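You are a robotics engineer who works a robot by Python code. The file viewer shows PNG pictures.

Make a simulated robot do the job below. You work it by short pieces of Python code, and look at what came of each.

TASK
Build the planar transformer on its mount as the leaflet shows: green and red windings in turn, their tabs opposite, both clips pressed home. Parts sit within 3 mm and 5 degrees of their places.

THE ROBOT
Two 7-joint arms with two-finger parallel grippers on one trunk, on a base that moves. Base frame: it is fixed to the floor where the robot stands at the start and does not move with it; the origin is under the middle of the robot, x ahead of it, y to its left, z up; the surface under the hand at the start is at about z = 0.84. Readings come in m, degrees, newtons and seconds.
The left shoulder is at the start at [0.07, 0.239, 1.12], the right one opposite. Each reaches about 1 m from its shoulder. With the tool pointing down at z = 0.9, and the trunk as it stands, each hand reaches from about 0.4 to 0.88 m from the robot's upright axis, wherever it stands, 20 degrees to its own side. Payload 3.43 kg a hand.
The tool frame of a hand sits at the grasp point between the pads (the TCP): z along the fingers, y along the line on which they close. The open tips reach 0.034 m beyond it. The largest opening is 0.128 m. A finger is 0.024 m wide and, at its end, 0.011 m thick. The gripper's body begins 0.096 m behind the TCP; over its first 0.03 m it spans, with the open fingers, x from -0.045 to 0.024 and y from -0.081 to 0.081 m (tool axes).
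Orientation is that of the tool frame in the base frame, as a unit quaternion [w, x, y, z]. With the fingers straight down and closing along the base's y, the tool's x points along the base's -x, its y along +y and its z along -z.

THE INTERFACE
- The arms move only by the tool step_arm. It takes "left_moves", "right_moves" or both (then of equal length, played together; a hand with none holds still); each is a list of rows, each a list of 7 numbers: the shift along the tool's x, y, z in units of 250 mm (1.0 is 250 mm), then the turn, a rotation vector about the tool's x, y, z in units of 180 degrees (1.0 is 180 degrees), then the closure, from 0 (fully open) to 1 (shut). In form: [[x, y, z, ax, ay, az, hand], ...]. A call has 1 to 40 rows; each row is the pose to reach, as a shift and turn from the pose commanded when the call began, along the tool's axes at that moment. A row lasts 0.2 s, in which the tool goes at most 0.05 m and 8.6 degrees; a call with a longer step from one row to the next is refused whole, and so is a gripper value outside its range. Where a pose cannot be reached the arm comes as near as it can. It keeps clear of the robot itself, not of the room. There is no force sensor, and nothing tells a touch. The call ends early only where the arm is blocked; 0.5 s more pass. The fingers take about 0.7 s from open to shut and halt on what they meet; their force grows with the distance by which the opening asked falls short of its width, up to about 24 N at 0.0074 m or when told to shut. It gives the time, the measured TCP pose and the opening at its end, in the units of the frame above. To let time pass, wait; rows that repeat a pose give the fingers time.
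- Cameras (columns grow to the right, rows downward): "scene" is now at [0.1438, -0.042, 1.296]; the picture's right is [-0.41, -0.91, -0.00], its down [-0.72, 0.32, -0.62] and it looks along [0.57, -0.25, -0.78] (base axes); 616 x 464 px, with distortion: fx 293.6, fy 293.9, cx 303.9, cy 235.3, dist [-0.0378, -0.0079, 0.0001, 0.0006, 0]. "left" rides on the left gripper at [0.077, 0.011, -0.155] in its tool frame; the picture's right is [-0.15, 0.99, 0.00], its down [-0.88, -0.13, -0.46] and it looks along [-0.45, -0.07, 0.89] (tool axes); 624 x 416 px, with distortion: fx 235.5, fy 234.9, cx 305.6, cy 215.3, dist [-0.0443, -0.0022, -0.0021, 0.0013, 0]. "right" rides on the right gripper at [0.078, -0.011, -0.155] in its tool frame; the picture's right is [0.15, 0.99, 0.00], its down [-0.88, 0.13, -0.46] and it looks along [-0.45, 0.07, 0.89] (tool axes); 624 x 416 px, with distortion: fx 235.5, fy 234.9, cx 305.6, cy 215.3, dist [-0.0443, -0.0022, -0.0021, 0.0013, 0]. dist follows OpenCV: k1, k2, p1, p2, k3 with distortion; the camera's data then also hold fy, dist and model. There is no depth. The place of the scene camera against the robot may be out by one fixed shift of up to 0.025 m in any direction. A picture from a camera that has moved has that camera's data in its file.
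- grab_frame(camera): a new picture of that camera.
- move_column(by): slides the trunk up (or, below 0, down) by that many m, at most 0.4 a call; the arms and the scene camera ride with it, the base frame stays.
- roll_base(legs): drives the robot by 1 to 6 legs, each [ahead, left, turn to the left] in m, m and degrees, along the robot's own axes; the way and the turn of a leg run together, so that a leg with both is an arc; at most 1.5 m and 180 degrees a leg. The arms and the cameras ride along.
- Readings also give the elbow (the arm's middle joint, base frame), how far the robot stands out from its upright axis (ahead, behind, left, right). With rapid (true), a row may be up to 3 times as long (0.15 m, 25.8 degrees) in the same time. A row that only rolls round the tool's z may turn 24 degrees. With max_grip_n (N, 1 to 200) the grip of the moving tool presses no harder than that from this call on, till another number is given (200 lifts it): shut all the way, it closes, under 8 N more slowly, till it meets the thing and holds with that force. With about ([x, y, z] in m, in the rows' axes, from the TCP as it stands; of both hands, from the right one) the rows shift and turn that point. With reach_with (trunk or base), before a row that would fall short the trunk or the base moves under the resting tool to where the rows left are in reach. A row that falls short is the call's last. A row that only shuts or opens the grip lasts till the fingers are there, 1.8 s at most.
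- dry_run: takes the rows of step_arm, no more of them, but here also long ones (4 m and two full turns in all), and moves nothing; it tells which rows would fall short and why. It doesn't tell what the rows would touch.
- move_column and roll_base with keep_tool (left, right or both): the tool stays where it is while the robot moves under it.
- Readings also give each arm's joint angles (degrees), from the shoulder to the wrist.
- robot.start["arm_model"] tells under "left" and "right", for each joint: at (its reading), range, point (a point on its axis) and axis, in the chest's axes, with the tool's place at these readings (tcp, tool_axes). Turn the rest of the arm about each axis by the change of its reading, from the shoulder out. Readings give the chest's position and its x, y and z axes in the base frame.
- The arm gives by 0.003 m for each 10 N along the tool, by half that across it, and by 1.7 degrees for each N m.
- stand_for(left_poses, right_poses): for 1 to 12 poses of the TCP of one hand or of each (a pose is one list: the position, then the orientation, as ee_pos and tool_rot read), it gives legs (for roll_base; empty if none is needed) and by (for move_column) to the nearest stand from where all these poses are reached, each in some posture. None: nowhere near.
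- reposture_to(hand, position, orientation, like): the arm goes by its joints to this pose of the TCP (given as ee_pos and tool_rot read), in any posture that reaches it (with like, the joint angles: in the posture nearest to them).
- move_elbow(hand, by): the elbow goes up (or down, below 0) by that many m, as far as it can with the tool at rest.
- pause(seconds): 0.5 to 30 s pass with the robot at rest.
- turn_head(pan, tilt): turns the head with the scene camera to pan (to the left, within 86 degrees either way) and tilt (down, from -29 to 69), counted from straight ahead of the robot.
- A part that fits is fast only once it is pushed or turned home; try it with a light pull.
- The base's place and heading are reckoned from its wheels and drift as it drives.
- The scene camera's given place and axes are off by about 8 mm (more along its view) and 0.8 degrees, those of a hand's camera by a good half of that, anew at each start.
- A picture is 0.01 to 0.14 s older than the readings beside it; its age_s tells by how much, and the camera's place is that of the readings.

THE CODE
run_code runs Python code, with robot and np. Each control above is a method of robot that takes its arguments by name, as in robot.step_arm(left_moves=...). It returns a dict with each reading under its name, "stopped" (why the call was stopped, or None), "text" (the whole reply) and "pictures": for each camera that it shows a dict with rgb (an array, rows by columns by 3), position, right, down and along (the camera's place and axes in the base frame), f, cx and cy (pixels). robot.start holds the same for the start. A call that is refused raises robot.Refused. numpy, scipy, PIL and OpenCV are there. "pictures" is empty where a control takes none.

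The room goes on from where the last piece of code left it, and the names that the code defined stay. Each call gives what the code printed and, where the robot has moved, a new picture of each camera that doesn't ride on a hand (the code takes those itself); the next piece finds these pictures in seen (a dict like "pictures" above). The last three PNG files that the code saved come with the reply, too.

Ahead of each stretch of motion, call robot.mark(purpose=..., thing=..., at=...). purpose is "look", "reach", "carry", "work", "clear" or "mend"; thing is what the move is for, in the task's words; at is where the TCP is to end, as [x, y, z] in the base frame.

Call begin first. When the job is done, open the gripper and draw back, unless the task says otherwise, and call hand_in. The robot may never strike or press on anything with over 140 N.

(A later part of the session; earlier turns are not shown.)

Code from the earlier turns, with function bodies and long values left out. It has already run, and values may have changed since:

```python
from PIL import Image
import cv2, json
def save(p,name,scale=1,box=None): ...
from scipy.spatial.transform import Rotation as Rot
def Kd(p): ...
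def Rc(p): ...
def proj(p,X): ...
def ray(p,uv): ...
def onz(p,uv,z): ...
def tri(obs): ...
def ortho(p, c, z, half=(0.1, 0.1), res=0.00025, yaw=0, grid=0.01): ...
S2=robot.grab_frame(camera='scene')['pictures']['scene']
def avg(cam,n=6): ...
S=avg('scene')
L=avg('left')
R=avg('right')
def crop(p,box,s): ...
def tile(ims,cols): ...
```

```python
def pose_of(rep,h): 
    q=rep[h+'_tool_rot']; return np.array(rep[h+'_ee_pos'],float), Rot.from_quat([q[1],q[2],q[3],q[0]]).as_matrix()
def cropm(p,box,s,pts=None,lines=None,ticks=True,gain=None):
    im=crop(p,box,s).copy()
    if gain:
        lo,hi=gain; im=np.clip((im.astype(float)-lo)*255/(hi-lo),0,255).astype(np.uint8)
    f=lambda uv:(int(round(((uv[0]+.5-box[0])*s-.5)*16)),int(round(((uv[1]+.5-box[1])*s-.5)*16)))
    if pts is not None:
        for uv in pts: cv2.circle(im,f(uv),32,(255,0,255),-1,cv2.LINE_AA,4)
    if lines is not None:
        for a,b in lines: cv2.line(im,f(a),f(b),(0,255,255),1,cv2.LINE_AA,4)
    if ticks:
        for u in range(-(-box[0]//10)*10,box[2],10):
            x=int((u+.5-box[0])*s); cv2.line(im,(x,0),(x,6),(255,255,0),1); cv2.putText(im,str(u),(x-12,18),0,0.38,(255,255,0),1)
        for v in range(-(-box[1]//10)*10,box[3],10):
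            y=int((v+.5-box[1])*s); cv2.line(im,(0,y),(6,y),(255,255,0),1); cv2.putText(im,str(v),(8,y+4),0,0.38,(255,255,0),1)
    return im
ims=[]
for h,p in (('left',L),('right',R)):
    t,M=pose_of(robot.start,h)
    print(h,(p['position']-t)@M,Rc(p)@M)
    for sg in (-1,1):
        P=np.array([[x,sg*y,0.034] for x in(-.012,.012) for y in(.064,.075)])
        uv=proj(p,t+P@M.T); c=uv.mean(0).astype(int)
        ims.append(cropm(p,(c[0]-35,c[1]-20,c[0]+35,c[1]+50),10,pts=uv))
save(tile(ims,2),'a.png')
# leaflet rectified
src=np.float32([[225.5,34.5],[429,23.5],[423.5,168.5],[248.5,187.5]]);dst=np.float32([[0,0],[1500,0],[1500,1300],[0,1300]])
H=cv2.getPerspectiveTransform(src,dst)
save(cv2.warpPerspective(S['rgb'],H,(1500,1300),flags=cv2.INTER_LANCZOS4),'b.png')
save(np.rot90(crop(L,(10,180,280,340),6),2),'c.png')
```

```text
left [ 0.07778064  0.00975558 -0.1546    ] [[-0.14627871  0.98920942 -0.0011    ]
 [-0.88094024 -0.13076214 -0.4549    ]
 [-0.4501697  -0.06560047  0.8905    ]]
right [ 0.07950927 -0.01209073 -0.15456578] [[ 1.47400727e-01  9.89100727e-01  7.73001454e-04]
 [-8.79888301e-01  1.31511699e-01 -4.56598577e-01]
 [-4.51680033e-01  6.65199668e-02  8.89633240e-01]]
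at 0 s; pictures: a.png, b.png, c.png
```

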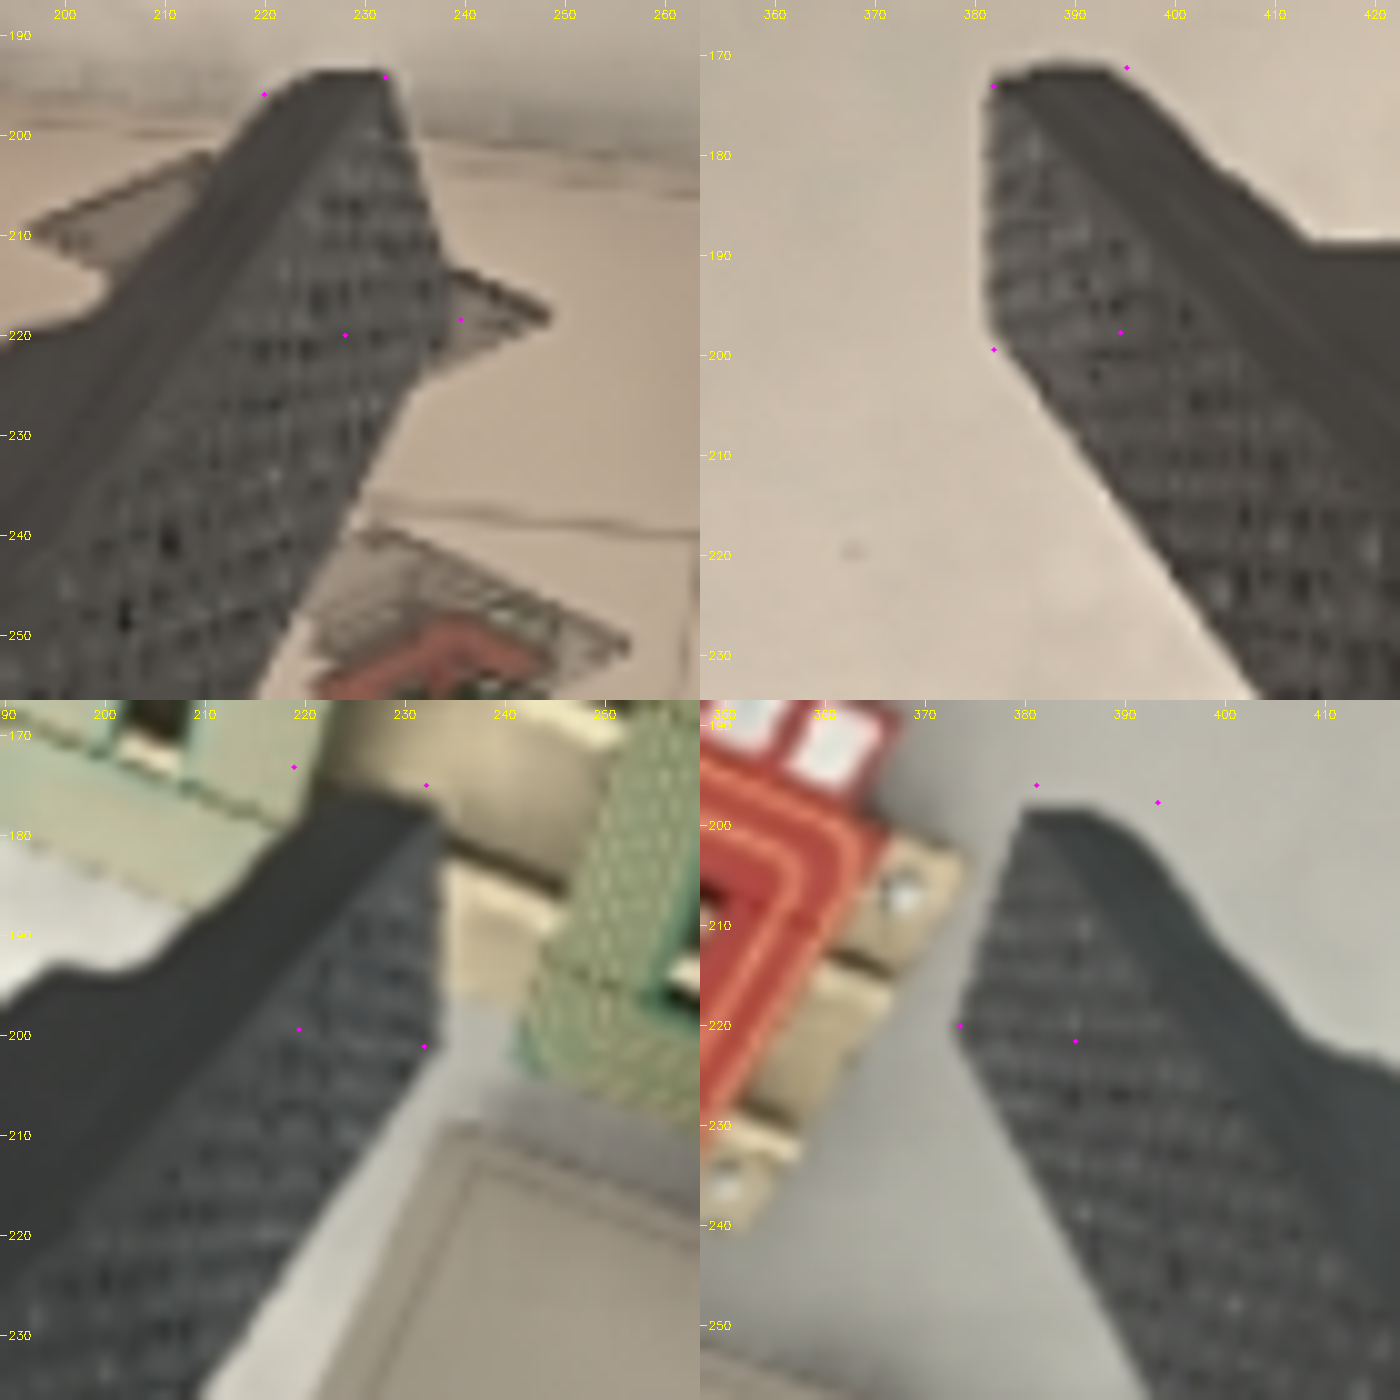

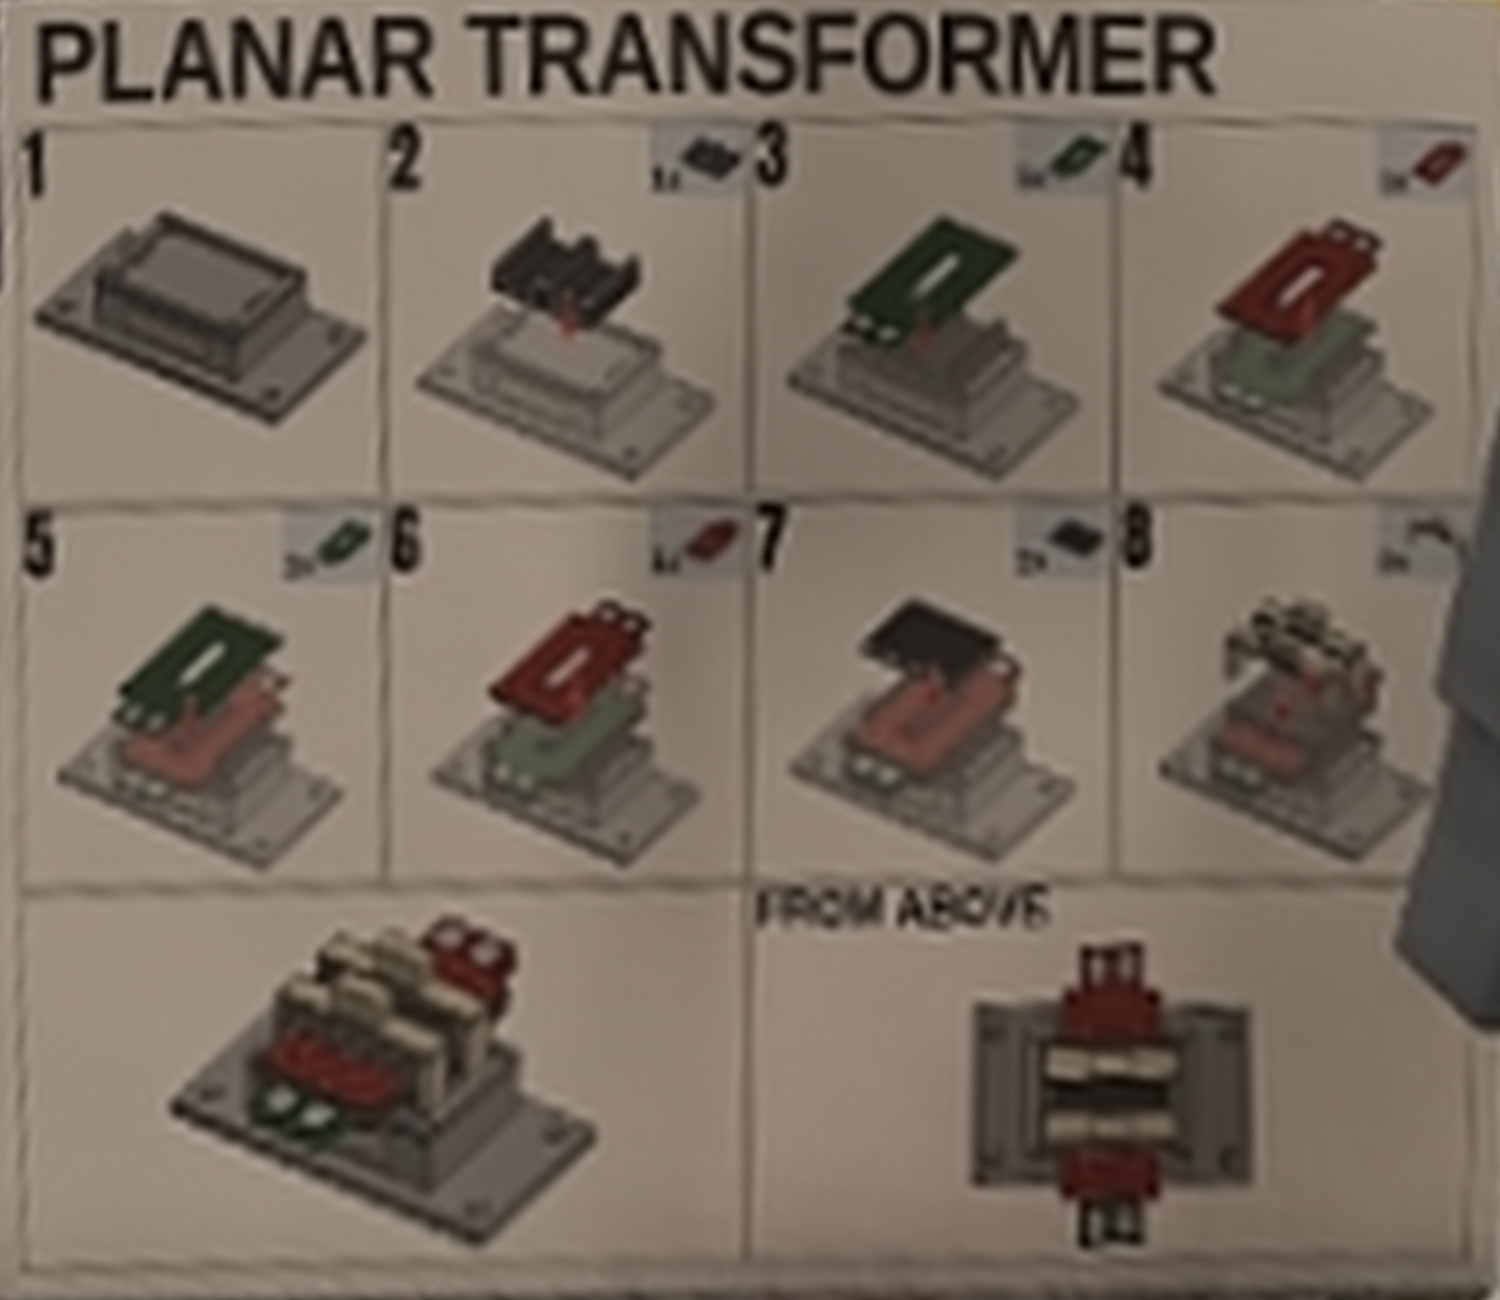

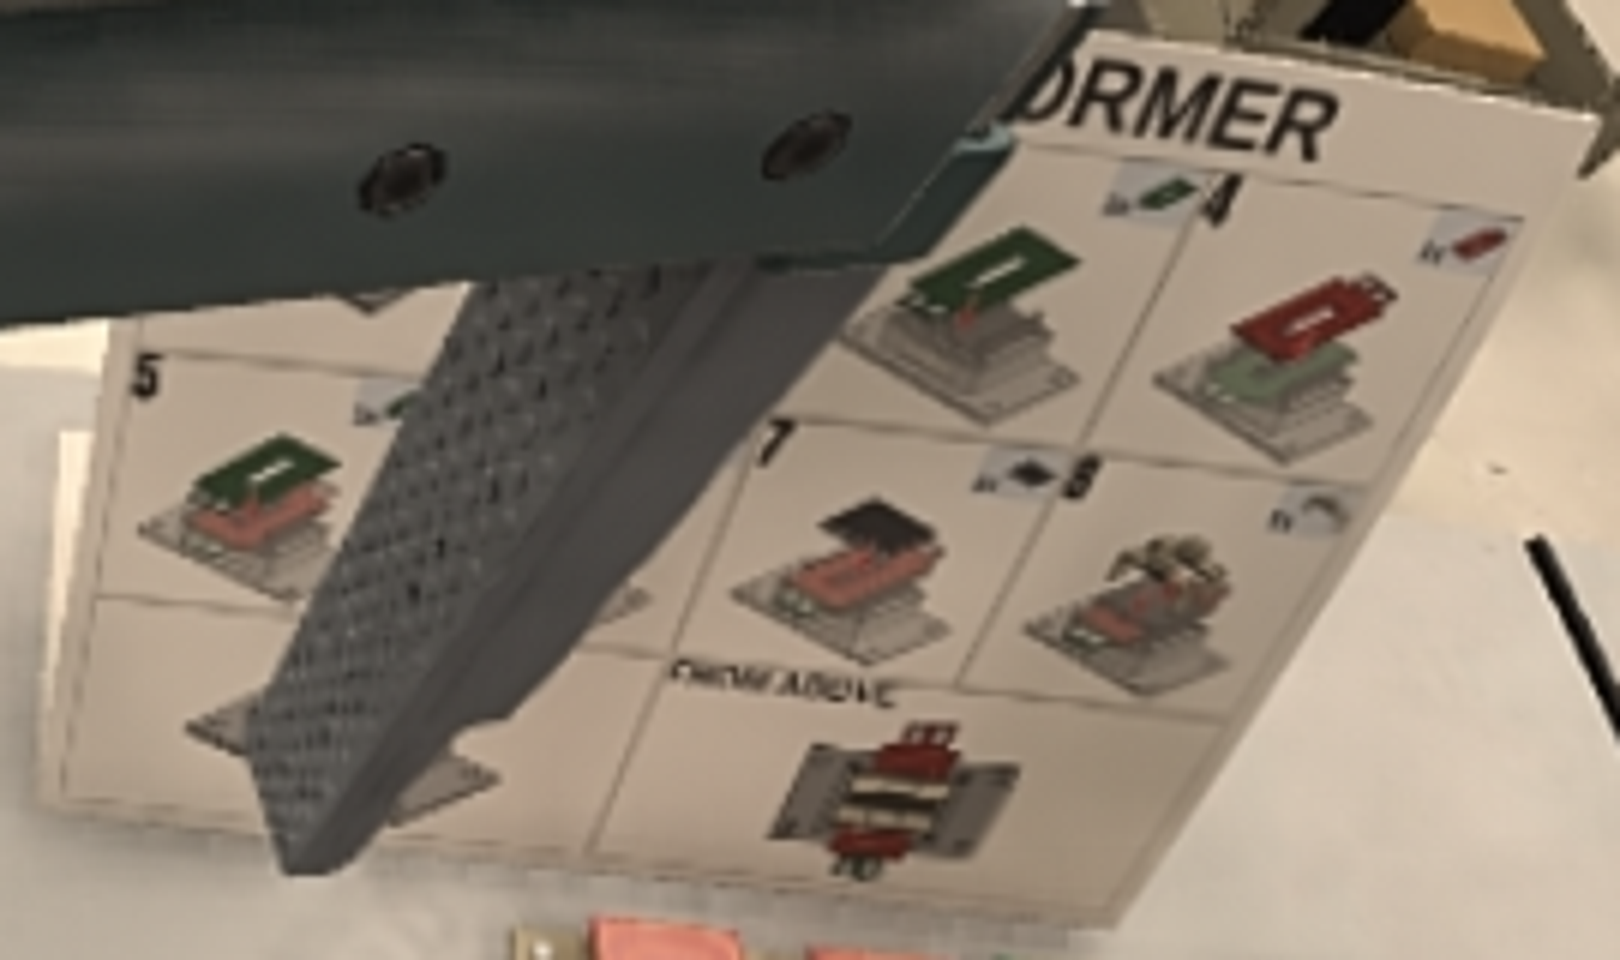

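```python
from scipy.optimize import least_squares
V={}   # views
def addview(name,cam,p): p=dict(p); p['cam']=cam; V[name]=p
addview('S0','scene',S);addview('L0','left',L);addview('R0','right',R)
def corr(p,c):
    q=dict(p); M=Rc(p); q['position']=p['position']+np.array(c[:3])@M
    M2=Rot.from_rotvec(c[3:6]).as_matrix().T@M
    q['right'],q['down'],q['along']=M2; return q
cv_=lambda o,s,XY,off=(0,0):(o[0]+(XY[0]-off[0])/s-.5,o[1]+(XY[1]-off[1])/s-.5)
O={}
def ob(n,v,uv): O.setdefault(n,{})[v]=np.array(uv,float)
for n,s_,r_,l_ in [('mFL',(60,181),(1290,576),(665,1068)),('mFR',(596,101),(835,351),(124,1011)),('mNR',(716,349),(985,55),(76,679)),('mNL',(136,443),(1458,316),(648,733)),
                   ('sFL',(108,205),(1283,526),(616,1016)),('sFR',(570,134),(888,329),(150,968)),('sNR',(657,311),(996,116),(119,731)),('sNL',(167,393),(1403,336),(604,777))]:
    ob(n,'S0',cv_((325,230),7,s_)); ob(n,'R0',cv_((335,70),6,r_,(770,0))); ob(n,'L0',cv_((110,30),7,l_,(0,600)))
def blob(p,uv,r=4,dark=False):
    g=p['rgb'][...,2].astype(float); uv=np.array(uv,float)
    for it in range(4):
        u,v=np.round(uv).astype(int); w=g[v-r:v+r+1,u-r:u+r+1]
        if dark: w=-w
        th=(w.max()+np.percentile(w,10))/2; m=(w>th).astype(np.uint8)
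        n,lab=cv2.connectedComponents(m,connectivity=4); k=lab[r,r]
        if k==0: k=lab.flat[np.argmax(w)]
        ww=np.clip(w-th,0,(w.max()-th)*.6)*(lab==k); Y,X=np.mgrid[-r:r+1,-r:r+1]
        uv=np.array([u+(ww*X).sum()/ww.sum(),v+(ww*Y).sum()/ww.sum()])
    return uv
padsS=[(220,348),(270,341),(452,325),(503,320),(641,291),(686,286),(911,266),(957,262)]
padsR=[(1211,1237),(1163,1217),(1004,1135),(958,1115),(803,1062),(756,1040),(510,917),(456,893)]
padsL=[(333,275),(316,273),(253,262),(237,261),(186,260),(171,259)]
for i in range(8):
    ob('pad%d'%i,'S0',blob(S,cv_((325,155),6,padsS[i]),5)); ob('pad%d'%i,'R0',blob(R,cv_((120,95),5,padsR[i],(0,750)),7))
    if i<6: ob('pad%d'%i,'L0',blob(L,cv_((0,0),2,padsL[i]),6))
ob('speck','S0',blob(S,(157,316),3,True)); ob('speck','L0',blob(L,(371.5,79),3,True)); ob('speck','R0',blob(R,(563.5,200),3,True))
ob('tabFL','S0',(102.5,149.5)); ob('tabFL','L0',(508,11.3))
del O['tabFL']
print(O['speck'])
FT={'left':[(232.5,193.6),(238.8,219),(381.3,172.2),(380.8,197.5)],'right':[(233.5,177.5),(234,201.5),(379.8,198.2),(372.7,220.5)]}
SC={'left':[(290,630),(426,619),(794,580),(953,560)],'right':[(307,562),(458,582),(809,621),(939,632)]}
# nominal camera in tool frame
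TC={}
for h,p in (('left',L),('right',R)):
    t,M=pose_of(robot.start,h); q=dict(p); q['position']=np.array([0.077,0.011,-0.155]) if h=='left' else np.array([0.078,-0.011,-0.155])
    q['right'],q['down'],q['along']=Rc(p)@M; TC[h]=q
CAMS=['scene','left','right']
def BA(verbose=True):
    names=list(O); X0=[tri([(V[v],uv) for v,uv in O[n].items()])[0] for n in names]
    def res(x):
        C={c:x[6*i:6*i+6] for i,c in enumerate(CAMS)}; r=[]
        r+=list(C['scene']/np.array([.015]*3+[.012]*3))
        for h in('left','right'):
            r+=list(C[h]/np.array([.003]*3+[.006]*3))
            w=x[18]; P=[[w,-.064,.034],[-w,-.064,.034],[w,.064,.034],[-w,.064,.034]]
            r+=list(((proj(corr(TC[h],C[h]),P)-FT[h])/0.7).ravel())
        Vc={v:corr(p,C[p['cam']]) for v,p in V.items()}
        for i,n in enumerate(names):
            for v,uv in O[n].items(): r+=list((proj(Vc[v],x[19+3*i:22+3*i])[0]-uv)/0.4)
        return np.array(r)
    s=least_squares(res,np.r_[np.zeros(18),.011,np.ravel(X0)],loss='soft_l1',x_scale=0.001)
    x=s.x; C={c:x[6*i:6*i+6] for i,c in enumerate(CAMS)}
    X={n:x[19+3*i:22+3*i] for i,n in enumerate(names)}
    if verbose:
        print('cost',s.cost,len(s.fun),'w',x[18])
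        for c in C: print(c,np.round(C[c][:3]*1000,1),np.round(np.degrees(C[c][3:]),2))
        for n in names: print(n,np.round(X[n],4),[np.round(proj(corr(V[v],C[V[v]['cam']]),X[n])[0]-uv,1).tolist() for v,uv in O[n].items()])
    return C,X
C,X=BA()
```

```text
{'S0': array([156.47480106, 316.39522546]), 'L0': array([371.33632287,  79.24663677]), 'R0': array([563.21428571, 200.39285714])}
cost 14.662254944137473 132 w 0.011454250568432637
scene [ 3.9 -3.8 14.3] [0.45 0.29 1.12]
left [-1.5 -1.2 -0.2] [-0.47  0.16  0.09]
right [-1.3  0.2 -4.2] [ 0.79  0.09 -0.27]
mFL [ 0.4153 -0.2273  0.8401] [[-0.3, -0.0], [-0.1, 0.0], [-0.1, -0.1]]
mFR [ 0.3757 -0.3721  0.8406] [[-0.2, -0.0], [-0.1, -0.1], [-0.1, -0.1]]
mNR [ 0.3003 -0.3508  0.8407] [[-0.4, -0.2], [-0.1, -0.4], [0.0, -0.0]]
mNL [ 0.3395 -0.207   0.8403] [[-0.2, 0.0], [-0.1, 0.0], [-0.2, -0.1]]
sFL [ 0.4015 -0.2352  0.8421] [[0.4, 0.0], [0.1, 0.0], [0.2, 0.1]]
sFR [ 0.368  -0.3592  0.8419] [[0.7, 0.1], [0.2, 0.0], [0.1, 0.3]]
sNR [ 0.3139 -0.3442  0.8415] [[0.2, 0.3], [0.1, 0.2], [-0.1, 0.1]]
sNL [ 0.3472 -0.2206  0.8417] [[0.1, 0.1], [-0.0, 0.2], [-0.0, -0.1]]
pad0 [ 0.4744 -0.3235  0.8548] [[0.1, 0.0], [0.0, -0.0], [0.0, 0.1]]
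pad1 [ 0.4702 -0.3401  0.8547] [[-0.0, 0.0], [0.0, -0.0], [-0.0, 0.0]]
pad2 [ 0.4499 -0.4004  0.8545] [[0.1, -0.1], [0.0, -0.1], [0.1, 0.1]]
pad3 [ 0.4455 -0.4169  0.8544] [[0.0, -0.0], [-0.0, 0.0], [0.0, -0.1]]
pad4 [ 0.4352 -0.4701  0.8547] [[-0.0, -0.0], [-0.0, -0.0], [-0.0, -0.0]]
pad5 [ 0.4307 -0.4868  0.8545] [[-0.1, -0.1], [-0.1, 0.0], [0.0, -0.2]]
pad6 [ 0.404  -0.5667  0.8541] [[0.0, 0.0], [0.0, 0.0]]
pad7 [ 0.3996 -0.5831  0.8541] [[-0.1, -0.0], [-0.0, -0.1]]
speck [0.4342 0.0908 0.8348] [[0.0, -0.1], [0.1, 0.2], [0.1, -0.3]]
at 0 s; pictures: none, as the robot has not moved
```

```python
def cv(v): return corr(V[v],C[V[v]['cam']])
def T(*obs):
    x,e=tri([(cv(v),np.array(uv)) for v,uv in obs]); return np.round(x,4),[a.tolist() for a in e]
s=lambda XY:cv_((205,220),6,XY,(770,600)); r=lambda XY:cv_((478,150),9,XY,(1080,540))
print('E far-left top',T(('S0',s((897,948))),('R0',r((1400,992)))))
print('E near-left top',T(('S0',s((922,1100))),('R0',r((1556,772)))))
print('E near-right bot',T(('S0',s((1160,1068))),('R0',r((1252,647)))))
s=lambda XY:cv_((325,230),7,XY); r=lambda XY:cv_((335,70),6,XY,(770,0)); l=lambda XY:cv_((110,30),7,XY,(0,600))
print('block FR',T(('S0',s((518,90))),('R0',r((975,374)))))
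print('block NR',T(('S0',s((614,283))),('R0',r((1092,147)))))
print('block FL',T(('S0',s((194,135))),('L0',l((503,1020)))))
print('block NL',T(('S0',s((260,342))),('L0',l((487,748)))))
save(tile([ortho(cv(v),(0.415,-0.065),0.85,(0.05,0.05),0.0002,yaw=-10) for v in('S0','L0','R0')]+[ortho(cv(v),(0.3577,-0.2893),0.866,(0.05,0.05),0.0002,yaw=-15.2) for v in('S0','L0','R0')],3),'a.png')
save(tile([ortho(cv(v),(0.47,-0.51),0.8545,(0.075,0.23),0.0003,yaw=-15.2) for v in('S0','L0','R0')],1),'b.png')
```

```text
E far-left top (array([ 0.4468, -0.0344,  0.8502]), [[0.1, 0.1], [0.0, 0.1]])
E near-left top (array([ 0.3974, -0.0277,  0.8509]), [[0.1, 0.1], [0.0, 0.1]])
E near-right bot (array([ 0.3868, -0.0909,  0.8358]), [[0.1, 0.1], [0.0, 0.2]])
block FR (array([ 0.3744, -0.3392,  0.8645]), [[0.3, 0.2], [0.1, 0.5]])
block NR (array([ 0.3178, -0.3252,  0.8635]), [[-0.2, -0.1], [-0.0, -0.3]])
block FL (array([ 0.3989, -0.2561,  0.8642]), [[0.1, -0.1], [0.1, -0.0]])
block NL (array([ 0.3404, -0.2393,  0.8632]), [[0.1, -0.0], [0.1, -0.0]])
at 0 s; pictures: a.png, b.png
```

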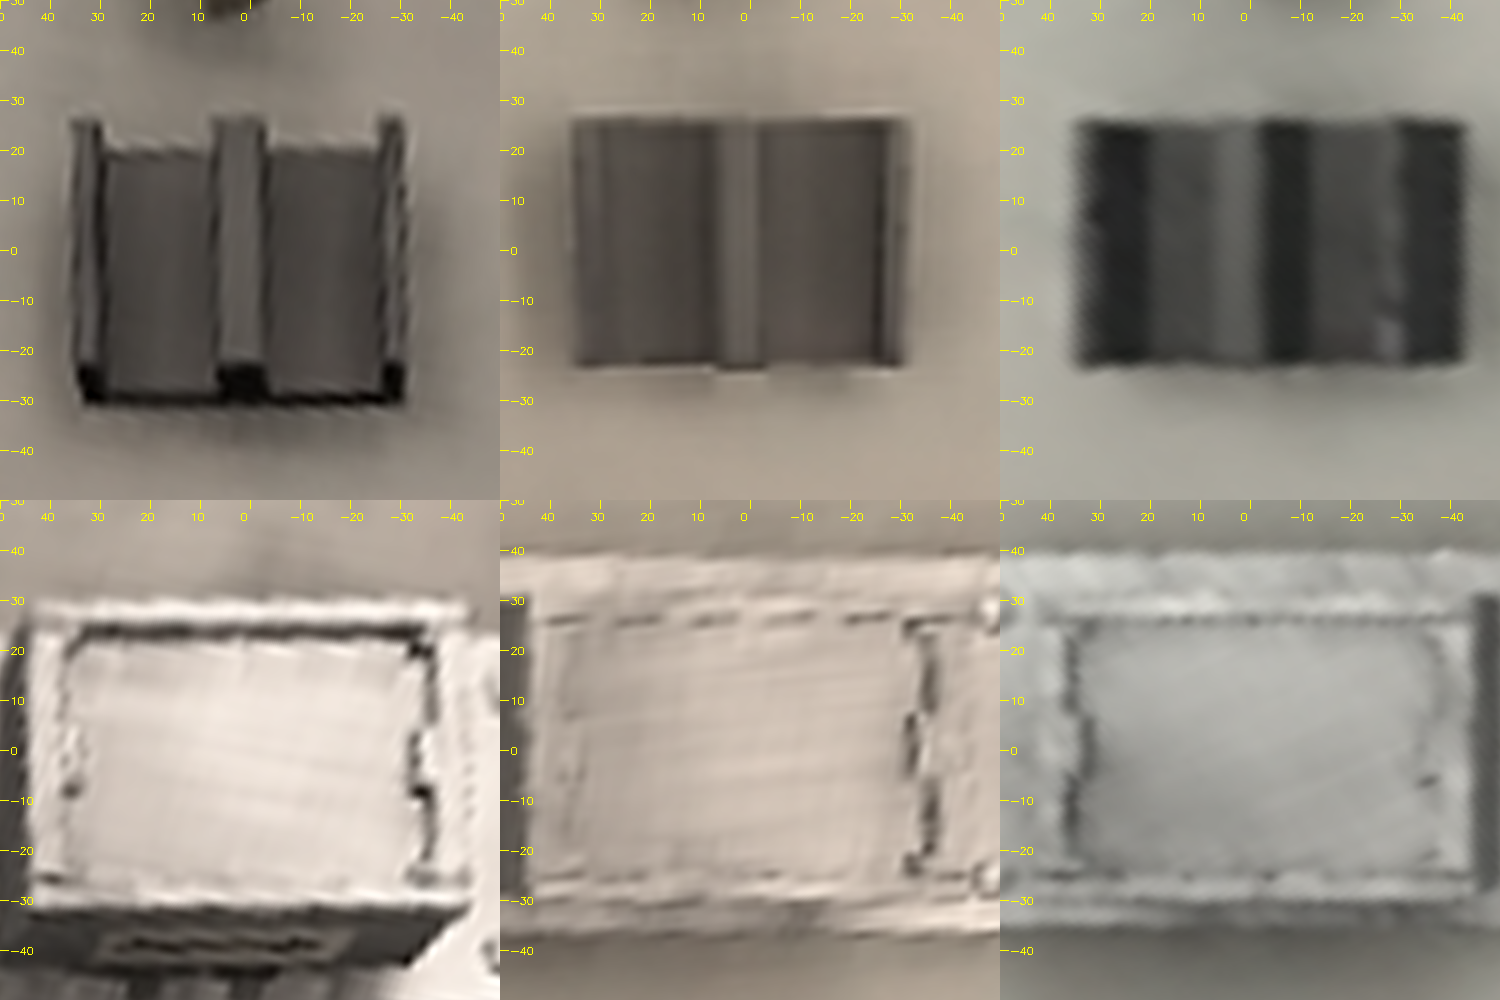

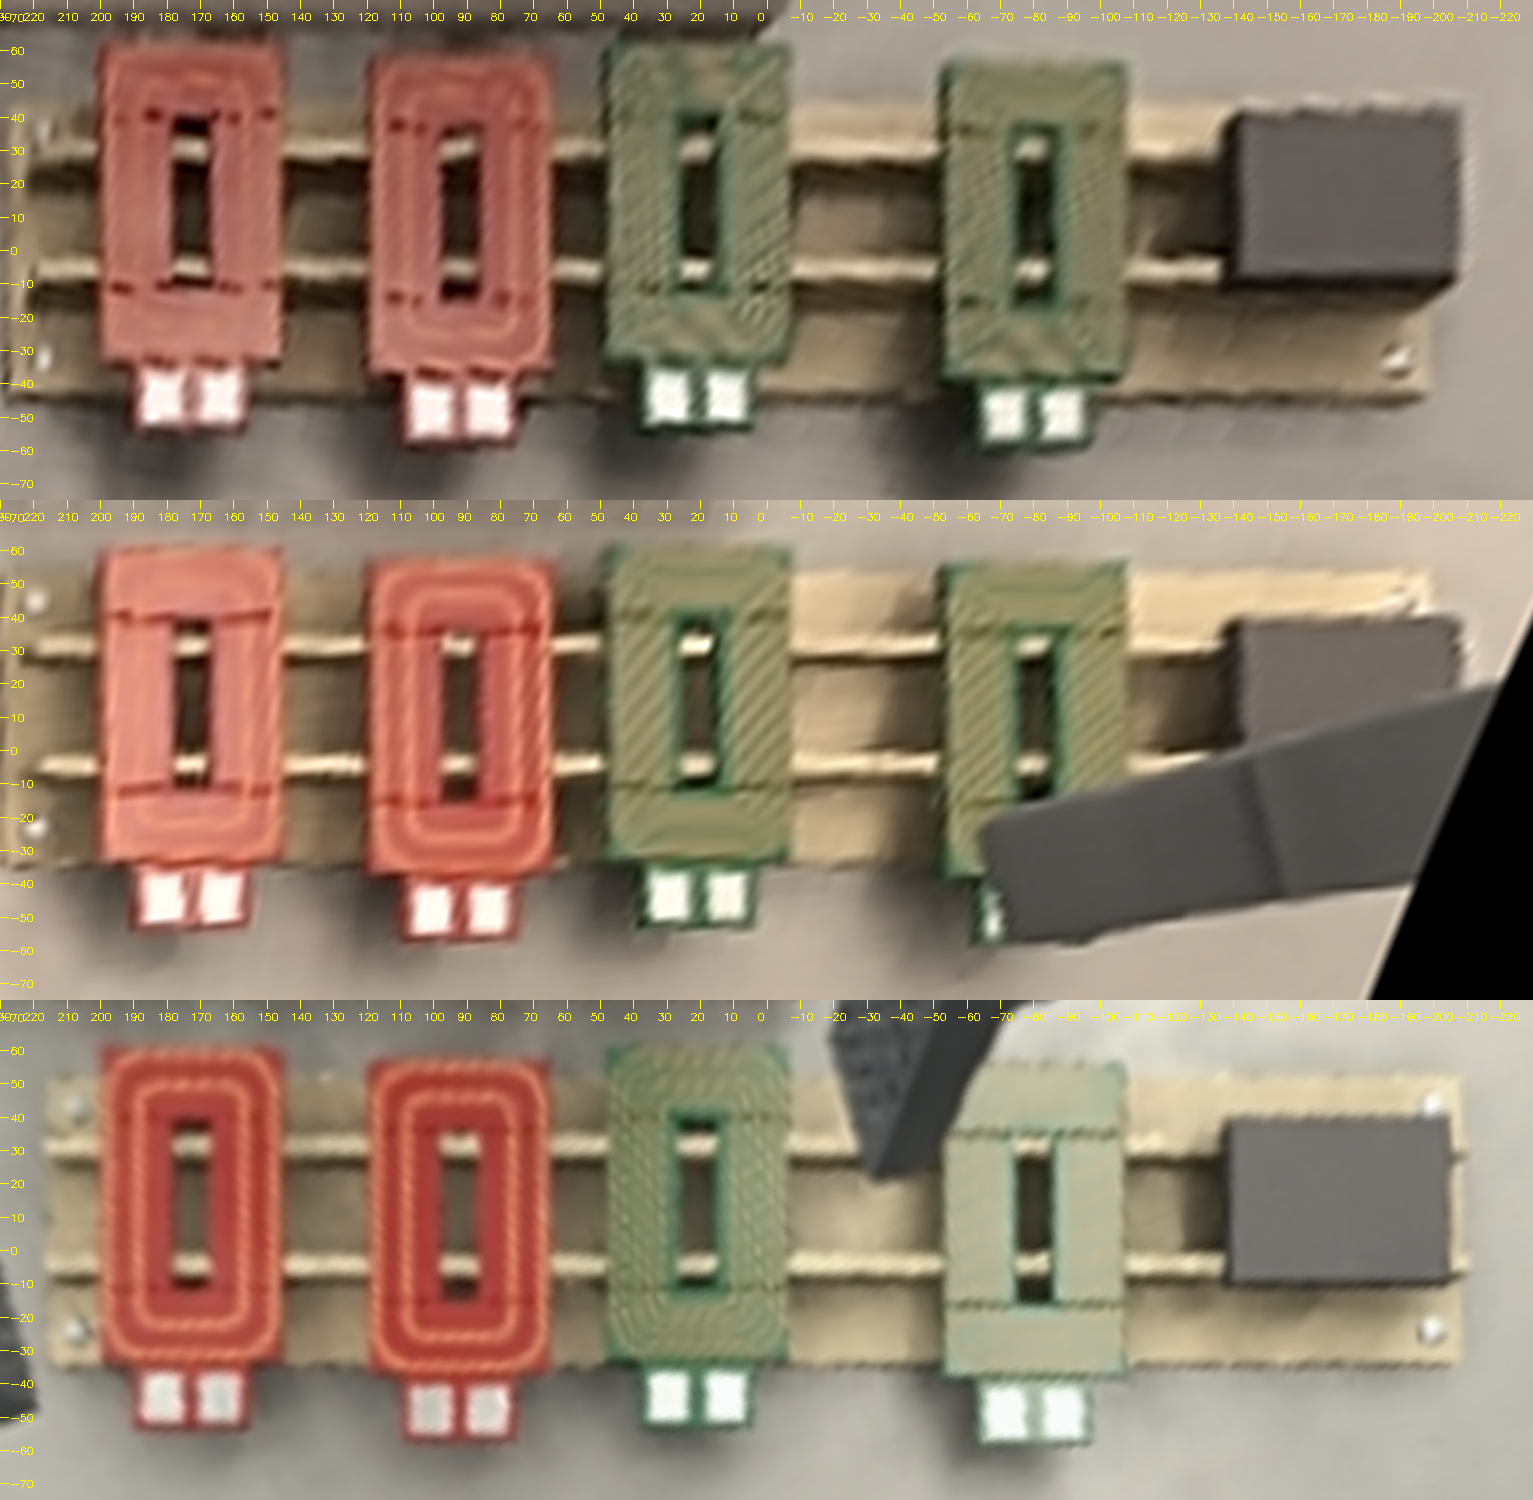

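```python
R0m=np.array([[-1,0,0],[0,1,0],[0,0,-1.]])
def Ry(yaw): return Rot.from_euler('z',yaw,degrees=True).as_matrix()@R0m
CMD={'left':dict(p=np.array([0.5204,-0.0454,1.184]),yaw=0.,g=0.),'right':dict(p=np.array([0.4258,-0.428,1.084]),yaw=0.,g=0.)}
gp=lambda gap:float(np.clip(1-gap/0.128,0,1))
def row(h,p,yaw,g):
    c=CMD[h]; M=Ry(c['yaw'])
    d=(np.array(p)-c['p'])@M/0.25
    dy=(yaw-c['yaw']+180)%360-180
    return [float(d[0]),float(d[1]),float(d[2]),0.,0.,float(-dy/180),float(g)]
def dry(h,poses):
    r=robot.dry_run(**{h+'_moves':[row(h,p,y,0) for p,y in poses]}); print(r['text']); return r
dry('left',[((0.417,-0.0633,0.92),-10),((0.417,-0.0633,0.875),-10),((0.417,-0.0633,0.93),-10),((0.358,-0.289,0.93),-15),((0.358,-0.289,0.90),-15)])
dry('right',[((0.402,-0.575,0.93),-15),((0.402,-0.575,0.88),-15),((0.402,-0.575,0.94),-15),((0.303,-0.274,0.94),-15),((0.303,-0.274,0.895),-15)])
for sg in(1,-1):
    dry('right',[((0.472,-0.332,0.93),-15),((0.472,-0.332,0.88),-15),((0.472,-0.332,0.95),-15),((0.44,-0.32,0.95),-15+sg*90),((0.413,-0.304,0.95),-15+sg*179),((0.413,-0.304,0.895),-15+sg*179)])
```

```text
left hand would fall short: row 5 (row 5: joint 2 at its end (1 is at the shoulder); short by 0.02 m and 0.0 degrees; the last pose is in reach with the trunk moved by -0.05 m; with reach_with the robot looks for a place from which the rows are in reach)
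right hand would fall short: row 4, 5 (row 4: joint 4 at its end (1 is at the shoulder); short by 0.12 m and 0.0 degrees; the last pose is in reach with the trunk moved by -0.2 m; with reach_with the robot looks for a place from which the rows are in reach)
right hand would fall short: row 4, 5, 6 (row 4: joint 1, 7 at its end (1 is at the shoulder); short by 0.005 m and 17.0 degrees; another posture of the arm reaches the last pose; with reach_with the robot looks for a place from which the rows are in reach)
right hand would fall short: row 5, 6 (row 5: joint 1, 7 at its end (1 is at the shoulder); short by 0.01 m and 104.0 degrees; another posture of the arm reaches the last pose; with reach_with the robot looks for a place from which the rows are in reach)
at 0 s; pictures: scene
```

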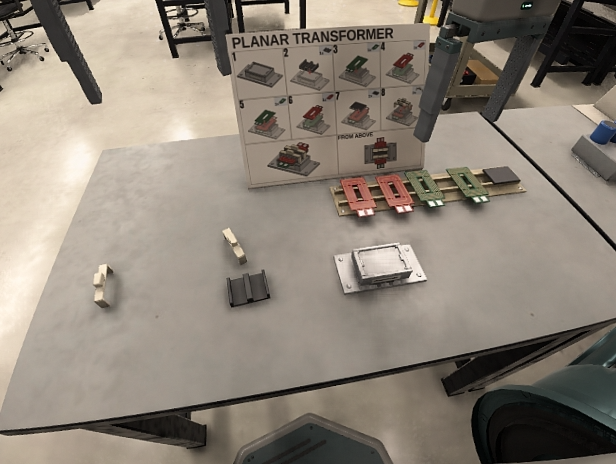

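```python
AM=robot.start['arm_model']
def rotm(a,t):
    K=np.array([[0,-a[2],a[1]],[a[2],0,-a[0]],[-a[1],a[0],0]]); return np.eye(3)+np.sin(t)*K+(1-np.cos(t))*K@K
AMn={h:dict(at=np.array(m['at']),rng=np.array(m['range']),pt=np.array(m['point']),ax=np.array(m['axis'])/np.linalg.norm(m['axis'],axis=1,keepdims=True),tcp=np.array(m['tcp']),M=Rot.from_matrix(np.array(m['tool_axes']).T).as_matrix()) for h,m in AM.items()}
def fk(h,q):
    m=AMn[h]; Rr=np.eye(3); t=np.zeros(3); P=[];A=[]
    for i in range(7):
        p=Rr@m['pt'][i]+t; a=Rr@m['ax'][i]; P.append(p);A.append(a)
        Q=rotm(a,np.radians(q[i]-m['at'][i])); Rr=Q@Rr; t=Q@(t-p)+p
    x=Rr@m['tcp']+t; P=np.array(P);A=np.array(A)
    return x,Rr@m['M'],np.vstack([np.cross(A,x-P).T,A.T]),P
def ik(h,q,x,M,n=25,pull=0.3):
    m=AMn[h]; q=np.array(q,float); mid=m['rng'].mean(1); hw=(m['rng'][:,1]-m['rng'][:,0])/2
    for it in range(n):
        x0,M0,J,P=fk(h,q); e=np.r_[x-x0,Rot.from_matrix(M@M0.T).as_rotvec()]
        Jp=J.T@np.linalg.inv(J@J.T+1e-5*np.eye(6)); u=(q-mid)/hw
        dq=Jp@e+(np.eye(7)-Jp@J)@(-pull*u**7*(it<n-4))
        dq*=min(1,0.3/max(abs(dq).max(),1e-9)); q=np.clip(q+np.degrees(dq),m['rng'][:,0],m['rng'][:,1])
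    x0,M0,J,P=fk(h,q)
    return q,np.linalg.norm(x-x0)+0.1*np.linalg.norm(Rot.from_matrix(M@M0.T).as_rotvec()),P
def simpath(h,W,st,q0=None,show=False):
    dx,dy,dz=st; ch=np.array([0.0037+dx,-0.001+dy,1.12+dz]); q=AMn[h]['at'] if q0 is None else q0
    p0=np.array(CMD[h]['p'])+[dx,dy,dz]; y0=0; worst=99; out=[]
    for p,y in W:
        p=np.array(p); n=int(max(np.linalg.norm(p-p0)/0.08,abs(y-y0)/30))+1
        for k in range(1,n+1):
            q,e,P=ik(h,q,p0+(p-p0)*k/n-ch,Ry(y0+(y-y0)*k/n),n=10)
            mg=np.minimum(q-AMn[h]['rng'][:,0],AMn[h]['rng'][:,1]-q); worst=min(worst,mg.min() if e<0.002 else -e*1000)
        if show: print(h,p,y,np.round(q),round(e,4),'elbow',np.round(P[3]+ch,2))
        p0,y0=p,y
    return round(worst,1)
WL=[((0.417,-0.063,0.875),-10),((0.358,-0.289,0.94),-15),((0.358,-0.289,0.90),-15),((0.51,-0.07,0.89),-80),((0.358,-0.289,0.93),-15)]
WR=[((0.402,-0.575,0.88),-15),((0.303,-0.274,0.895),-15),((0.472,-0.332,0.88),-15),((0.413,-0.304,0.895),165),((0.438,-0.679,0.88),-15),((0.358,-0.289,0.91),-15)]
for st in [(0,0,0),(-.1,0,0),(-.15,0,0),(-.1,-.1,0),(-.15,-.15,0),(-.15,-.15,-.1),(-.2,-.15,0),(-.1,-.15,-.1),(-.1,0,-.1),(0,0,-.2),(-.2,-.1,-.1)]:
    print(st,simpath('left',WL,st),simpath('right',WR,st))
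simpath('left',WL,(-.15,-.15,-.1),show=True);simpath('right',WR,(-.15,-.15,-.1),show=True)
def q7(p,y):
    q=Rot.from_matrix(Ry(y)).as_quat(); return [*map(float,p),float(q[3]),float(q[0]),float(q[1]),float(q[2])]
print(robot.stand_for(left_poses=[q7(*w) for w in WL]+[q7((0.52,0.18,0.89),-105)],right_poses=[q7(*w) for w in WR])['text'])
```

```text
(0, 0, 0) -14.9 -178.2
(-0.1, 0, 0) -20.3 -210.6
(-0.15, 0, 0) -36.5 -296.5
(-0.1, -0.1, 0) -24.4 -237.6
(-0.15, -0.15, 0) -42.9 -316.3
(-0.15, -0.15, -0.1) -44.2 -315.5
(-0.2, -0.15, 0) -58.2 -390.5
(-0.1, -0.15, -0.1) -29.7 -277.0
(-0.1, 0, -0.1) -22.0 -255.1
(0, 0, -0.2) 0.7 -264.3
(-0.2, -0.1, -0.1) -57.2 -361.3
left [ 0.417 -0.063  0.875] -10 [ 109.   26. -102.  104.  -74.   83. -115.] 0.0 elbow [0.3  0.25 1.14]
left [ 0.358 -0.289  0.94 ] -15 [ 114.   -2.  -96.   88.  -65.   85. -108.] 0.0 elbow [0.31 0.05 1.19]
left [ 0.358 -0.289  0.9  ] -15 [ 111.   -2.  -99.   90.  -68.   82. -107.] 0.0 elbow [0.32 0.04 1.17]
left [ 0.51 -0.07  0.89] -80 [  97.   21.  -86.   83.  -84.   98. -172.] 0.0442 elbow [0.33 0.21 1.08]
left [ 0.358 -0.289  0.93 ] -15 [ 112.   -2.  -95.   88.  -67.   85. -107.] 0.0 elbow [0.32 0.05 1.18]
right [ 0.402 -0.575  0.88 ] -15 [ -39.  127.   31.  104.  -65.   71. -133.] 0.0 elbow [ 0.11 -0.72  1.21]
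right [ 0.303 -0.274  0.895] -15 [-52. 147.  63. 126. -66.  68. -83.] 0.0118 elbow [ 0.23 -0.6   1.24]
right [ 0.472 -0.332  0.88 ] -15 [ -60.  147.   58.   96.  -65.   73. -110.] 0.0219 elbow [ 0.25 -0.6   1.2 ]
right [ 0.413 -0.304  0.895] 165 [ -66.  140.   94.  106.  -72.   90. -172.] 0.3155 elbow [ 0.24 -0.64  1.17]
right [ 0.438 -0.679  0.88 ] -15 [ -46.  122.   37.   87.  -67.   78. -149.] 0.0 elbow [ 0.11 -0.74  1.17]
right [ 0.358 -0.289  0.91 ] -15 [-53. 147.  61. 116. -63.  71. -93.] 0.0104 elbow [ 0.23 -0.6   1.24]
legs: [[-0.075, -0.075, 0.0]]
by: 0.0
at 0 s; pictures: scene
```

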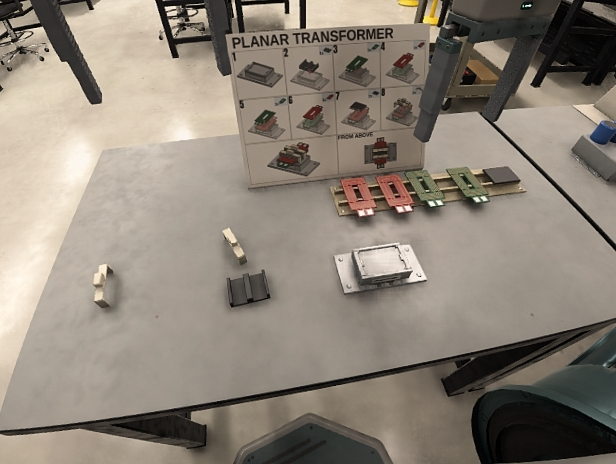

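```python
WL=[((0.417,-0.063,0.875),-10),((0.358,-0.289,0.94),-15),((0.358,-0.289,0.90),-15),((0.51,-0.07,0.89),97),((0.358,-0.289,0.93),-15),((0.52,0.18,0.89),78),((0.358,-0.289,0.93),-15)]
WR=[((0.402,-0.575,0.88),-15),((0.303,-0.274,0.895),-15),((0.472,-0.332,0.88),-15),((0.413,-0.304,0.895),-195),((0.438,-0.679,0.88),-15),((0.358,-0.289,0.91),-15)]
WA=WL[:3]+[(p,165 if y==-195 else y) for p,y in WR]+WL[3:]
qn=ik('right',[60,40,-60,100,-60,80,-100],np.array([0.4258,-0.428,1.084-1.12]),Ry(0),n=80); print(np.round(qn[0]),qn[1],qn[2][3])
for st in [(-.1,-.1,0),(-.15,-.1,0),(-.15,-.1,-.1),(-.15,-.05,-.1),(-.15,0,-.15),(-.1,-.05,-.15),(-.1,-.05,-.2),(-.15,-.15,0),(-.2,-.15,0),(-.15,-.3,0),(-.15,-.3,-.08),(-.1,-.35,-.05)]:
    print(st,'L',simpath('left',WL,st),'R',simpath('right',WR,st),'Rnormal',simpath('right',WR,st,qn[0]),'Lall',simpath('left',WA,st))
```

```text
[ 131.   74. -104.  119.  -68.  106. -133.] 1.5051576966621187e-16 [ 0.18490181 -0.63996767  0.09328576]
(-0.1, -0.1, 0) L 14.2 R 1.5 Rnormal 4.8 Lall -621.2
(-0.15, -0.1, 0) L 14.4 R -4.4 Rnormal 13.5 Lall -619.5
(-0.15, -0.1, -0.1) L 14.4 R 1.1 Rnormal 12.9 Lall -1604.7
(-0.15, -0.05, -0.1) L 7.2 R 4.7 Rnormal 11.6 Lall -1641.5
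(-0.15, 0, -0.15) L -24.3 R -3.3 Rnormal 1.4 Lall -1725.4
(-0.1, -0.05, -0.15) L 7.8 R 7.9 Rnormal 10.1 Lall -1646.8
(-0.1, -0.05, -0.2) L 7.3 R 7.6 Rnormal 7.8 Lall -1676.5
(-0.15, -0.15, 0) L 19.4 R -35.6 Rnormal 15.5 Lall -586.6
(-0.2, -0.15, 0) L 19.1 R -80.4 Rnormal 15.4 Lall -570.2
(-0.15, -0.3, 0) L 18.6 R -190.4 Rnormal 17.3 Lall -309.9
(-0.15, -0.3, -0.08) L 18.0 R -165.0 Rnormal 17.7 Lall -320.8
(-0.1, -0.35, -0.05) L 18.2 R -213.7 Rnormal 16.6 Lall -109.2
at 0 s; pictures: none, as the robot has not moved
```

```python
def simst(h,W,st,show=False):
    dx,dy,dz,th=st; Q=Rot.from_euler('z',-th,degrees=True).as_matrix()
    W2=[(Q@(np.array(p)-[dx,dy,dz]),y-th) for p,y in W]
    return simpath(h,W2,(0,0,0),show=show)
WR=[((0.402,-0.575,0.88),-15),((0.303,-0.274,0.94),-15),((0.303,-0.274,0.895),-15),((0.472,-0.332,0.88),-15),((0.413,-0.304,0.95),-195),((0.413,-0.304,0.895),-195),((0.438,-0.679,0.88),-15),((0.358,-0.289,0.91),-15)]
out=[]
for dx in(-.06,-.1,-.14):
  for dy in(-.03,-.07,-.11):
    for dz in(-.1,-.16):
      for th in(0,-12):
        st=(dx,dy,dz,th); a,b=simst('left',WL,st),simst('right',WR,st); out.append((min(a,b),a,b,st))
for o in sorted(out,reverse=True)[:10]: print(o)
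st=sorted(out,reverse=True)[0][3]
simst('left',WL,st,True);simst('right',WR,st,True)
```

```text
(np.float64(6.4), np.float64(10.6), np.float64(6.4), (-0.1, -0.07, -0.1, 0))
(np.float64(6.3), np.float64(10.6), np.float64(6.3), (-0.1, -0.07, -0.16, 0))
(np.float64(5.1), np.float64(10.7), np.float64(5.1), (-0.06, -0.07, -0.16, 0))
(np.float64(5.0), np.float64(5.0), np.float64(6.8), (-0.1, -0.03, -0.1, 0))
(np.float64(4.9), np.float64(16.0), np.float64(4.9), (-0.06, -0.11, -0.16, 0))
(np.float64(4.8), np.float64(5.1), np.float64(4.8), (-0.06, -0.03, -0.16, 0))
(np.float64(4.7), np.float64(4.7), np.float64(7.4), (-0.1, -0.03, -0.16, 0))
(np.float64(4.4), np.float64(4.4), np.float64(5.1), (-0.14, -0.03, -0.1, 0))
(np.float64(4.0), np.float64(10.3), np.float64(4.0), (-0.14, -0.07, -0.1, 0))
(np.float64(3.9), np.float64(9.8), np.float64(3.9), (-0.14, -0.07, -0.16, 0))
left [0.517 0.007 0.975] -10 [ 109.   18.  -99.  107.  -74.   82. -103.] 0.0 elbow [0.47 0.34 1.25]
left [ 0.458 -0.219  1.04 ] -15 [ 115.  -12.  -94.   82.  -64.   84. -103.] 0.0 elbow [0.44 0.12 1.3 ]
left [ 0.458 -0.219  1.   ] -15 [ 112.  -12.  -96.   85.  -67.   81. -101.] 0.0 elbow [0.45 0.12 1.27]
left [0.61 0.   0.99] 97 [ 113.   12. -108.   88.  -67.   79.  -13.] 0.0 elbow [0.47 0.3  1.28]
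left [ 0.458 -0.219  1.03 ] -15 [ 112.  -12.  -92.   83.  -67.   86. -101.] 0.0 elbow [0.45 0.12 1.28]
left [0.62 0.25 0.99] 78 [ 112.   41. -107.   97.  -74.   86.  -49.] 0.0 elbow [0.39 0.5  1.24]
left [ 0.458 -0.219  1.03 ] -15 [ 113.  -12.  -94.   83.  -66.   85. -102.] 0.0 elbow [0.45 0.12 1.28]
right [ 0.502 -0.505  0.98 ] -15 [ -27.  117.   21.  106.  -69.   75. -140.] 0.0 elbow [ 0.19 -0.61  1.29]
right [ 0.403 -0.204  1.04 ] -15 [-36. 139.  53. 134. -58.  68. -92.] 0.0 elbow [ 0.28 -0.5   1.38]
right [ 0.403 -0.204  0.995] -15 [-42. 138.  53. 137. -66.  65. -87.] 0.0 elbow [ 0.31 -0.5   1.36]
right [ 0.572 -0.262  0.98 ] -15 [ -51.  140.   48.  107.  -65.   69. -113.] 0.0 elbow [ 0.35 -0.49  1.32]
right [ 0.513 -0.234  1.05 ] -195 [-41. 140.  50. 115. -58.  73.  72.] 0.0 elbow [ 0.31 -0.49  1.37]
right [ 0.513 -0.234  0.995] -195 [-47. 140.  49. 118. -65.  68.  76.] 0.0 elbow [ 0.33 -0.5   1.34]
right [ 0.538 -0.609  0.98 ] -15 [ -37.  113.   29.   87.  -71.   82. -157.] 0.0 elbow [ 0.2  -0.63  1.25]
right [ 0.458 -0.219  1.01 ] -15 [-42. 139.  49. 127. -63.  67. -97.] 0.0 elbow [ 0.31 -0.5   1.36]
at 0 s; pictures: none, as the robot has not moved
```

```python
robot.mark(purpose='reach',thing='E core',at=[0.417,-0.063,0.92])
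r=robot.roll_base(legs=[[-0.10,-0.07,0]]); print(r['stopped'])
r=robot.move_column(by=-0.12); print(r['text'])
def yaw_of(M): return float(np.degrees(np.arctan2(-M[0,1],M[1,1])))
for h in('left','right'):
    t,M=pose_of(r,h); CMD[h].update(p=t,yaw=yaw_of(M)); print(h,t,yaw_of(M),M[:,2])
LAST=r
S1=avg('scene',4);L1=avg('left',4);R1=avg('right',4)
save(L1,'l.png',2);save(R1,'r.png',2)
```

```text
None
t: 3.9
left_ee_pos: [0.4196, -0.1185, 1.0635]
left_tool_rot: [-0.001, 0.0, 1.0, 0.001]
left_finger_gap: 0.128
left_joint angles: [114.1, 7.8, -75.2, 85.5, -66.4, 108.6, -95.2]
left_elbow: [0.3614, 0.192, 1.1843]
right_ee_pos: [0.3231, -0.4991, 0.9663]
right_tool_rot: [-0.001, 0.001, 1.0, 0.001]
right_finger_gap: 0.1281
right_joint angles: [-8.2, 120.6, 20.9, 120.1, -58.4, 84.0, -143.8]
right_elbow: [0.0339, -0.6728, 1.2194]
trunk travel left (down, up): [-0.48, 0.46]
robot x, y, heading: [-0.0976, -0.0722, -0.3]
stands out: [0.57, 0.299, 0.337, 0.693]
chest position: [-0.0967, -0.0731, 0.9996]
chest axes: [[1.0, -0.0019, -0.0032], [0.0019, 1.0, 0.0017], [0.0032, -0.0017, 1.0]]
head pan, tilt: [-23.9, 51.4]
left [ 0.4196 -0.1185  1.0635] -0.00011459155902601188 [-0.002     0.002    -0.999996]
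right [ 0.3231 -0.4991  0.9663] -0.11470611204379476 [-0.00199799  0.00200199 -0.999996  ]
at 4 s; pictures: scene, l.png, r.png
```

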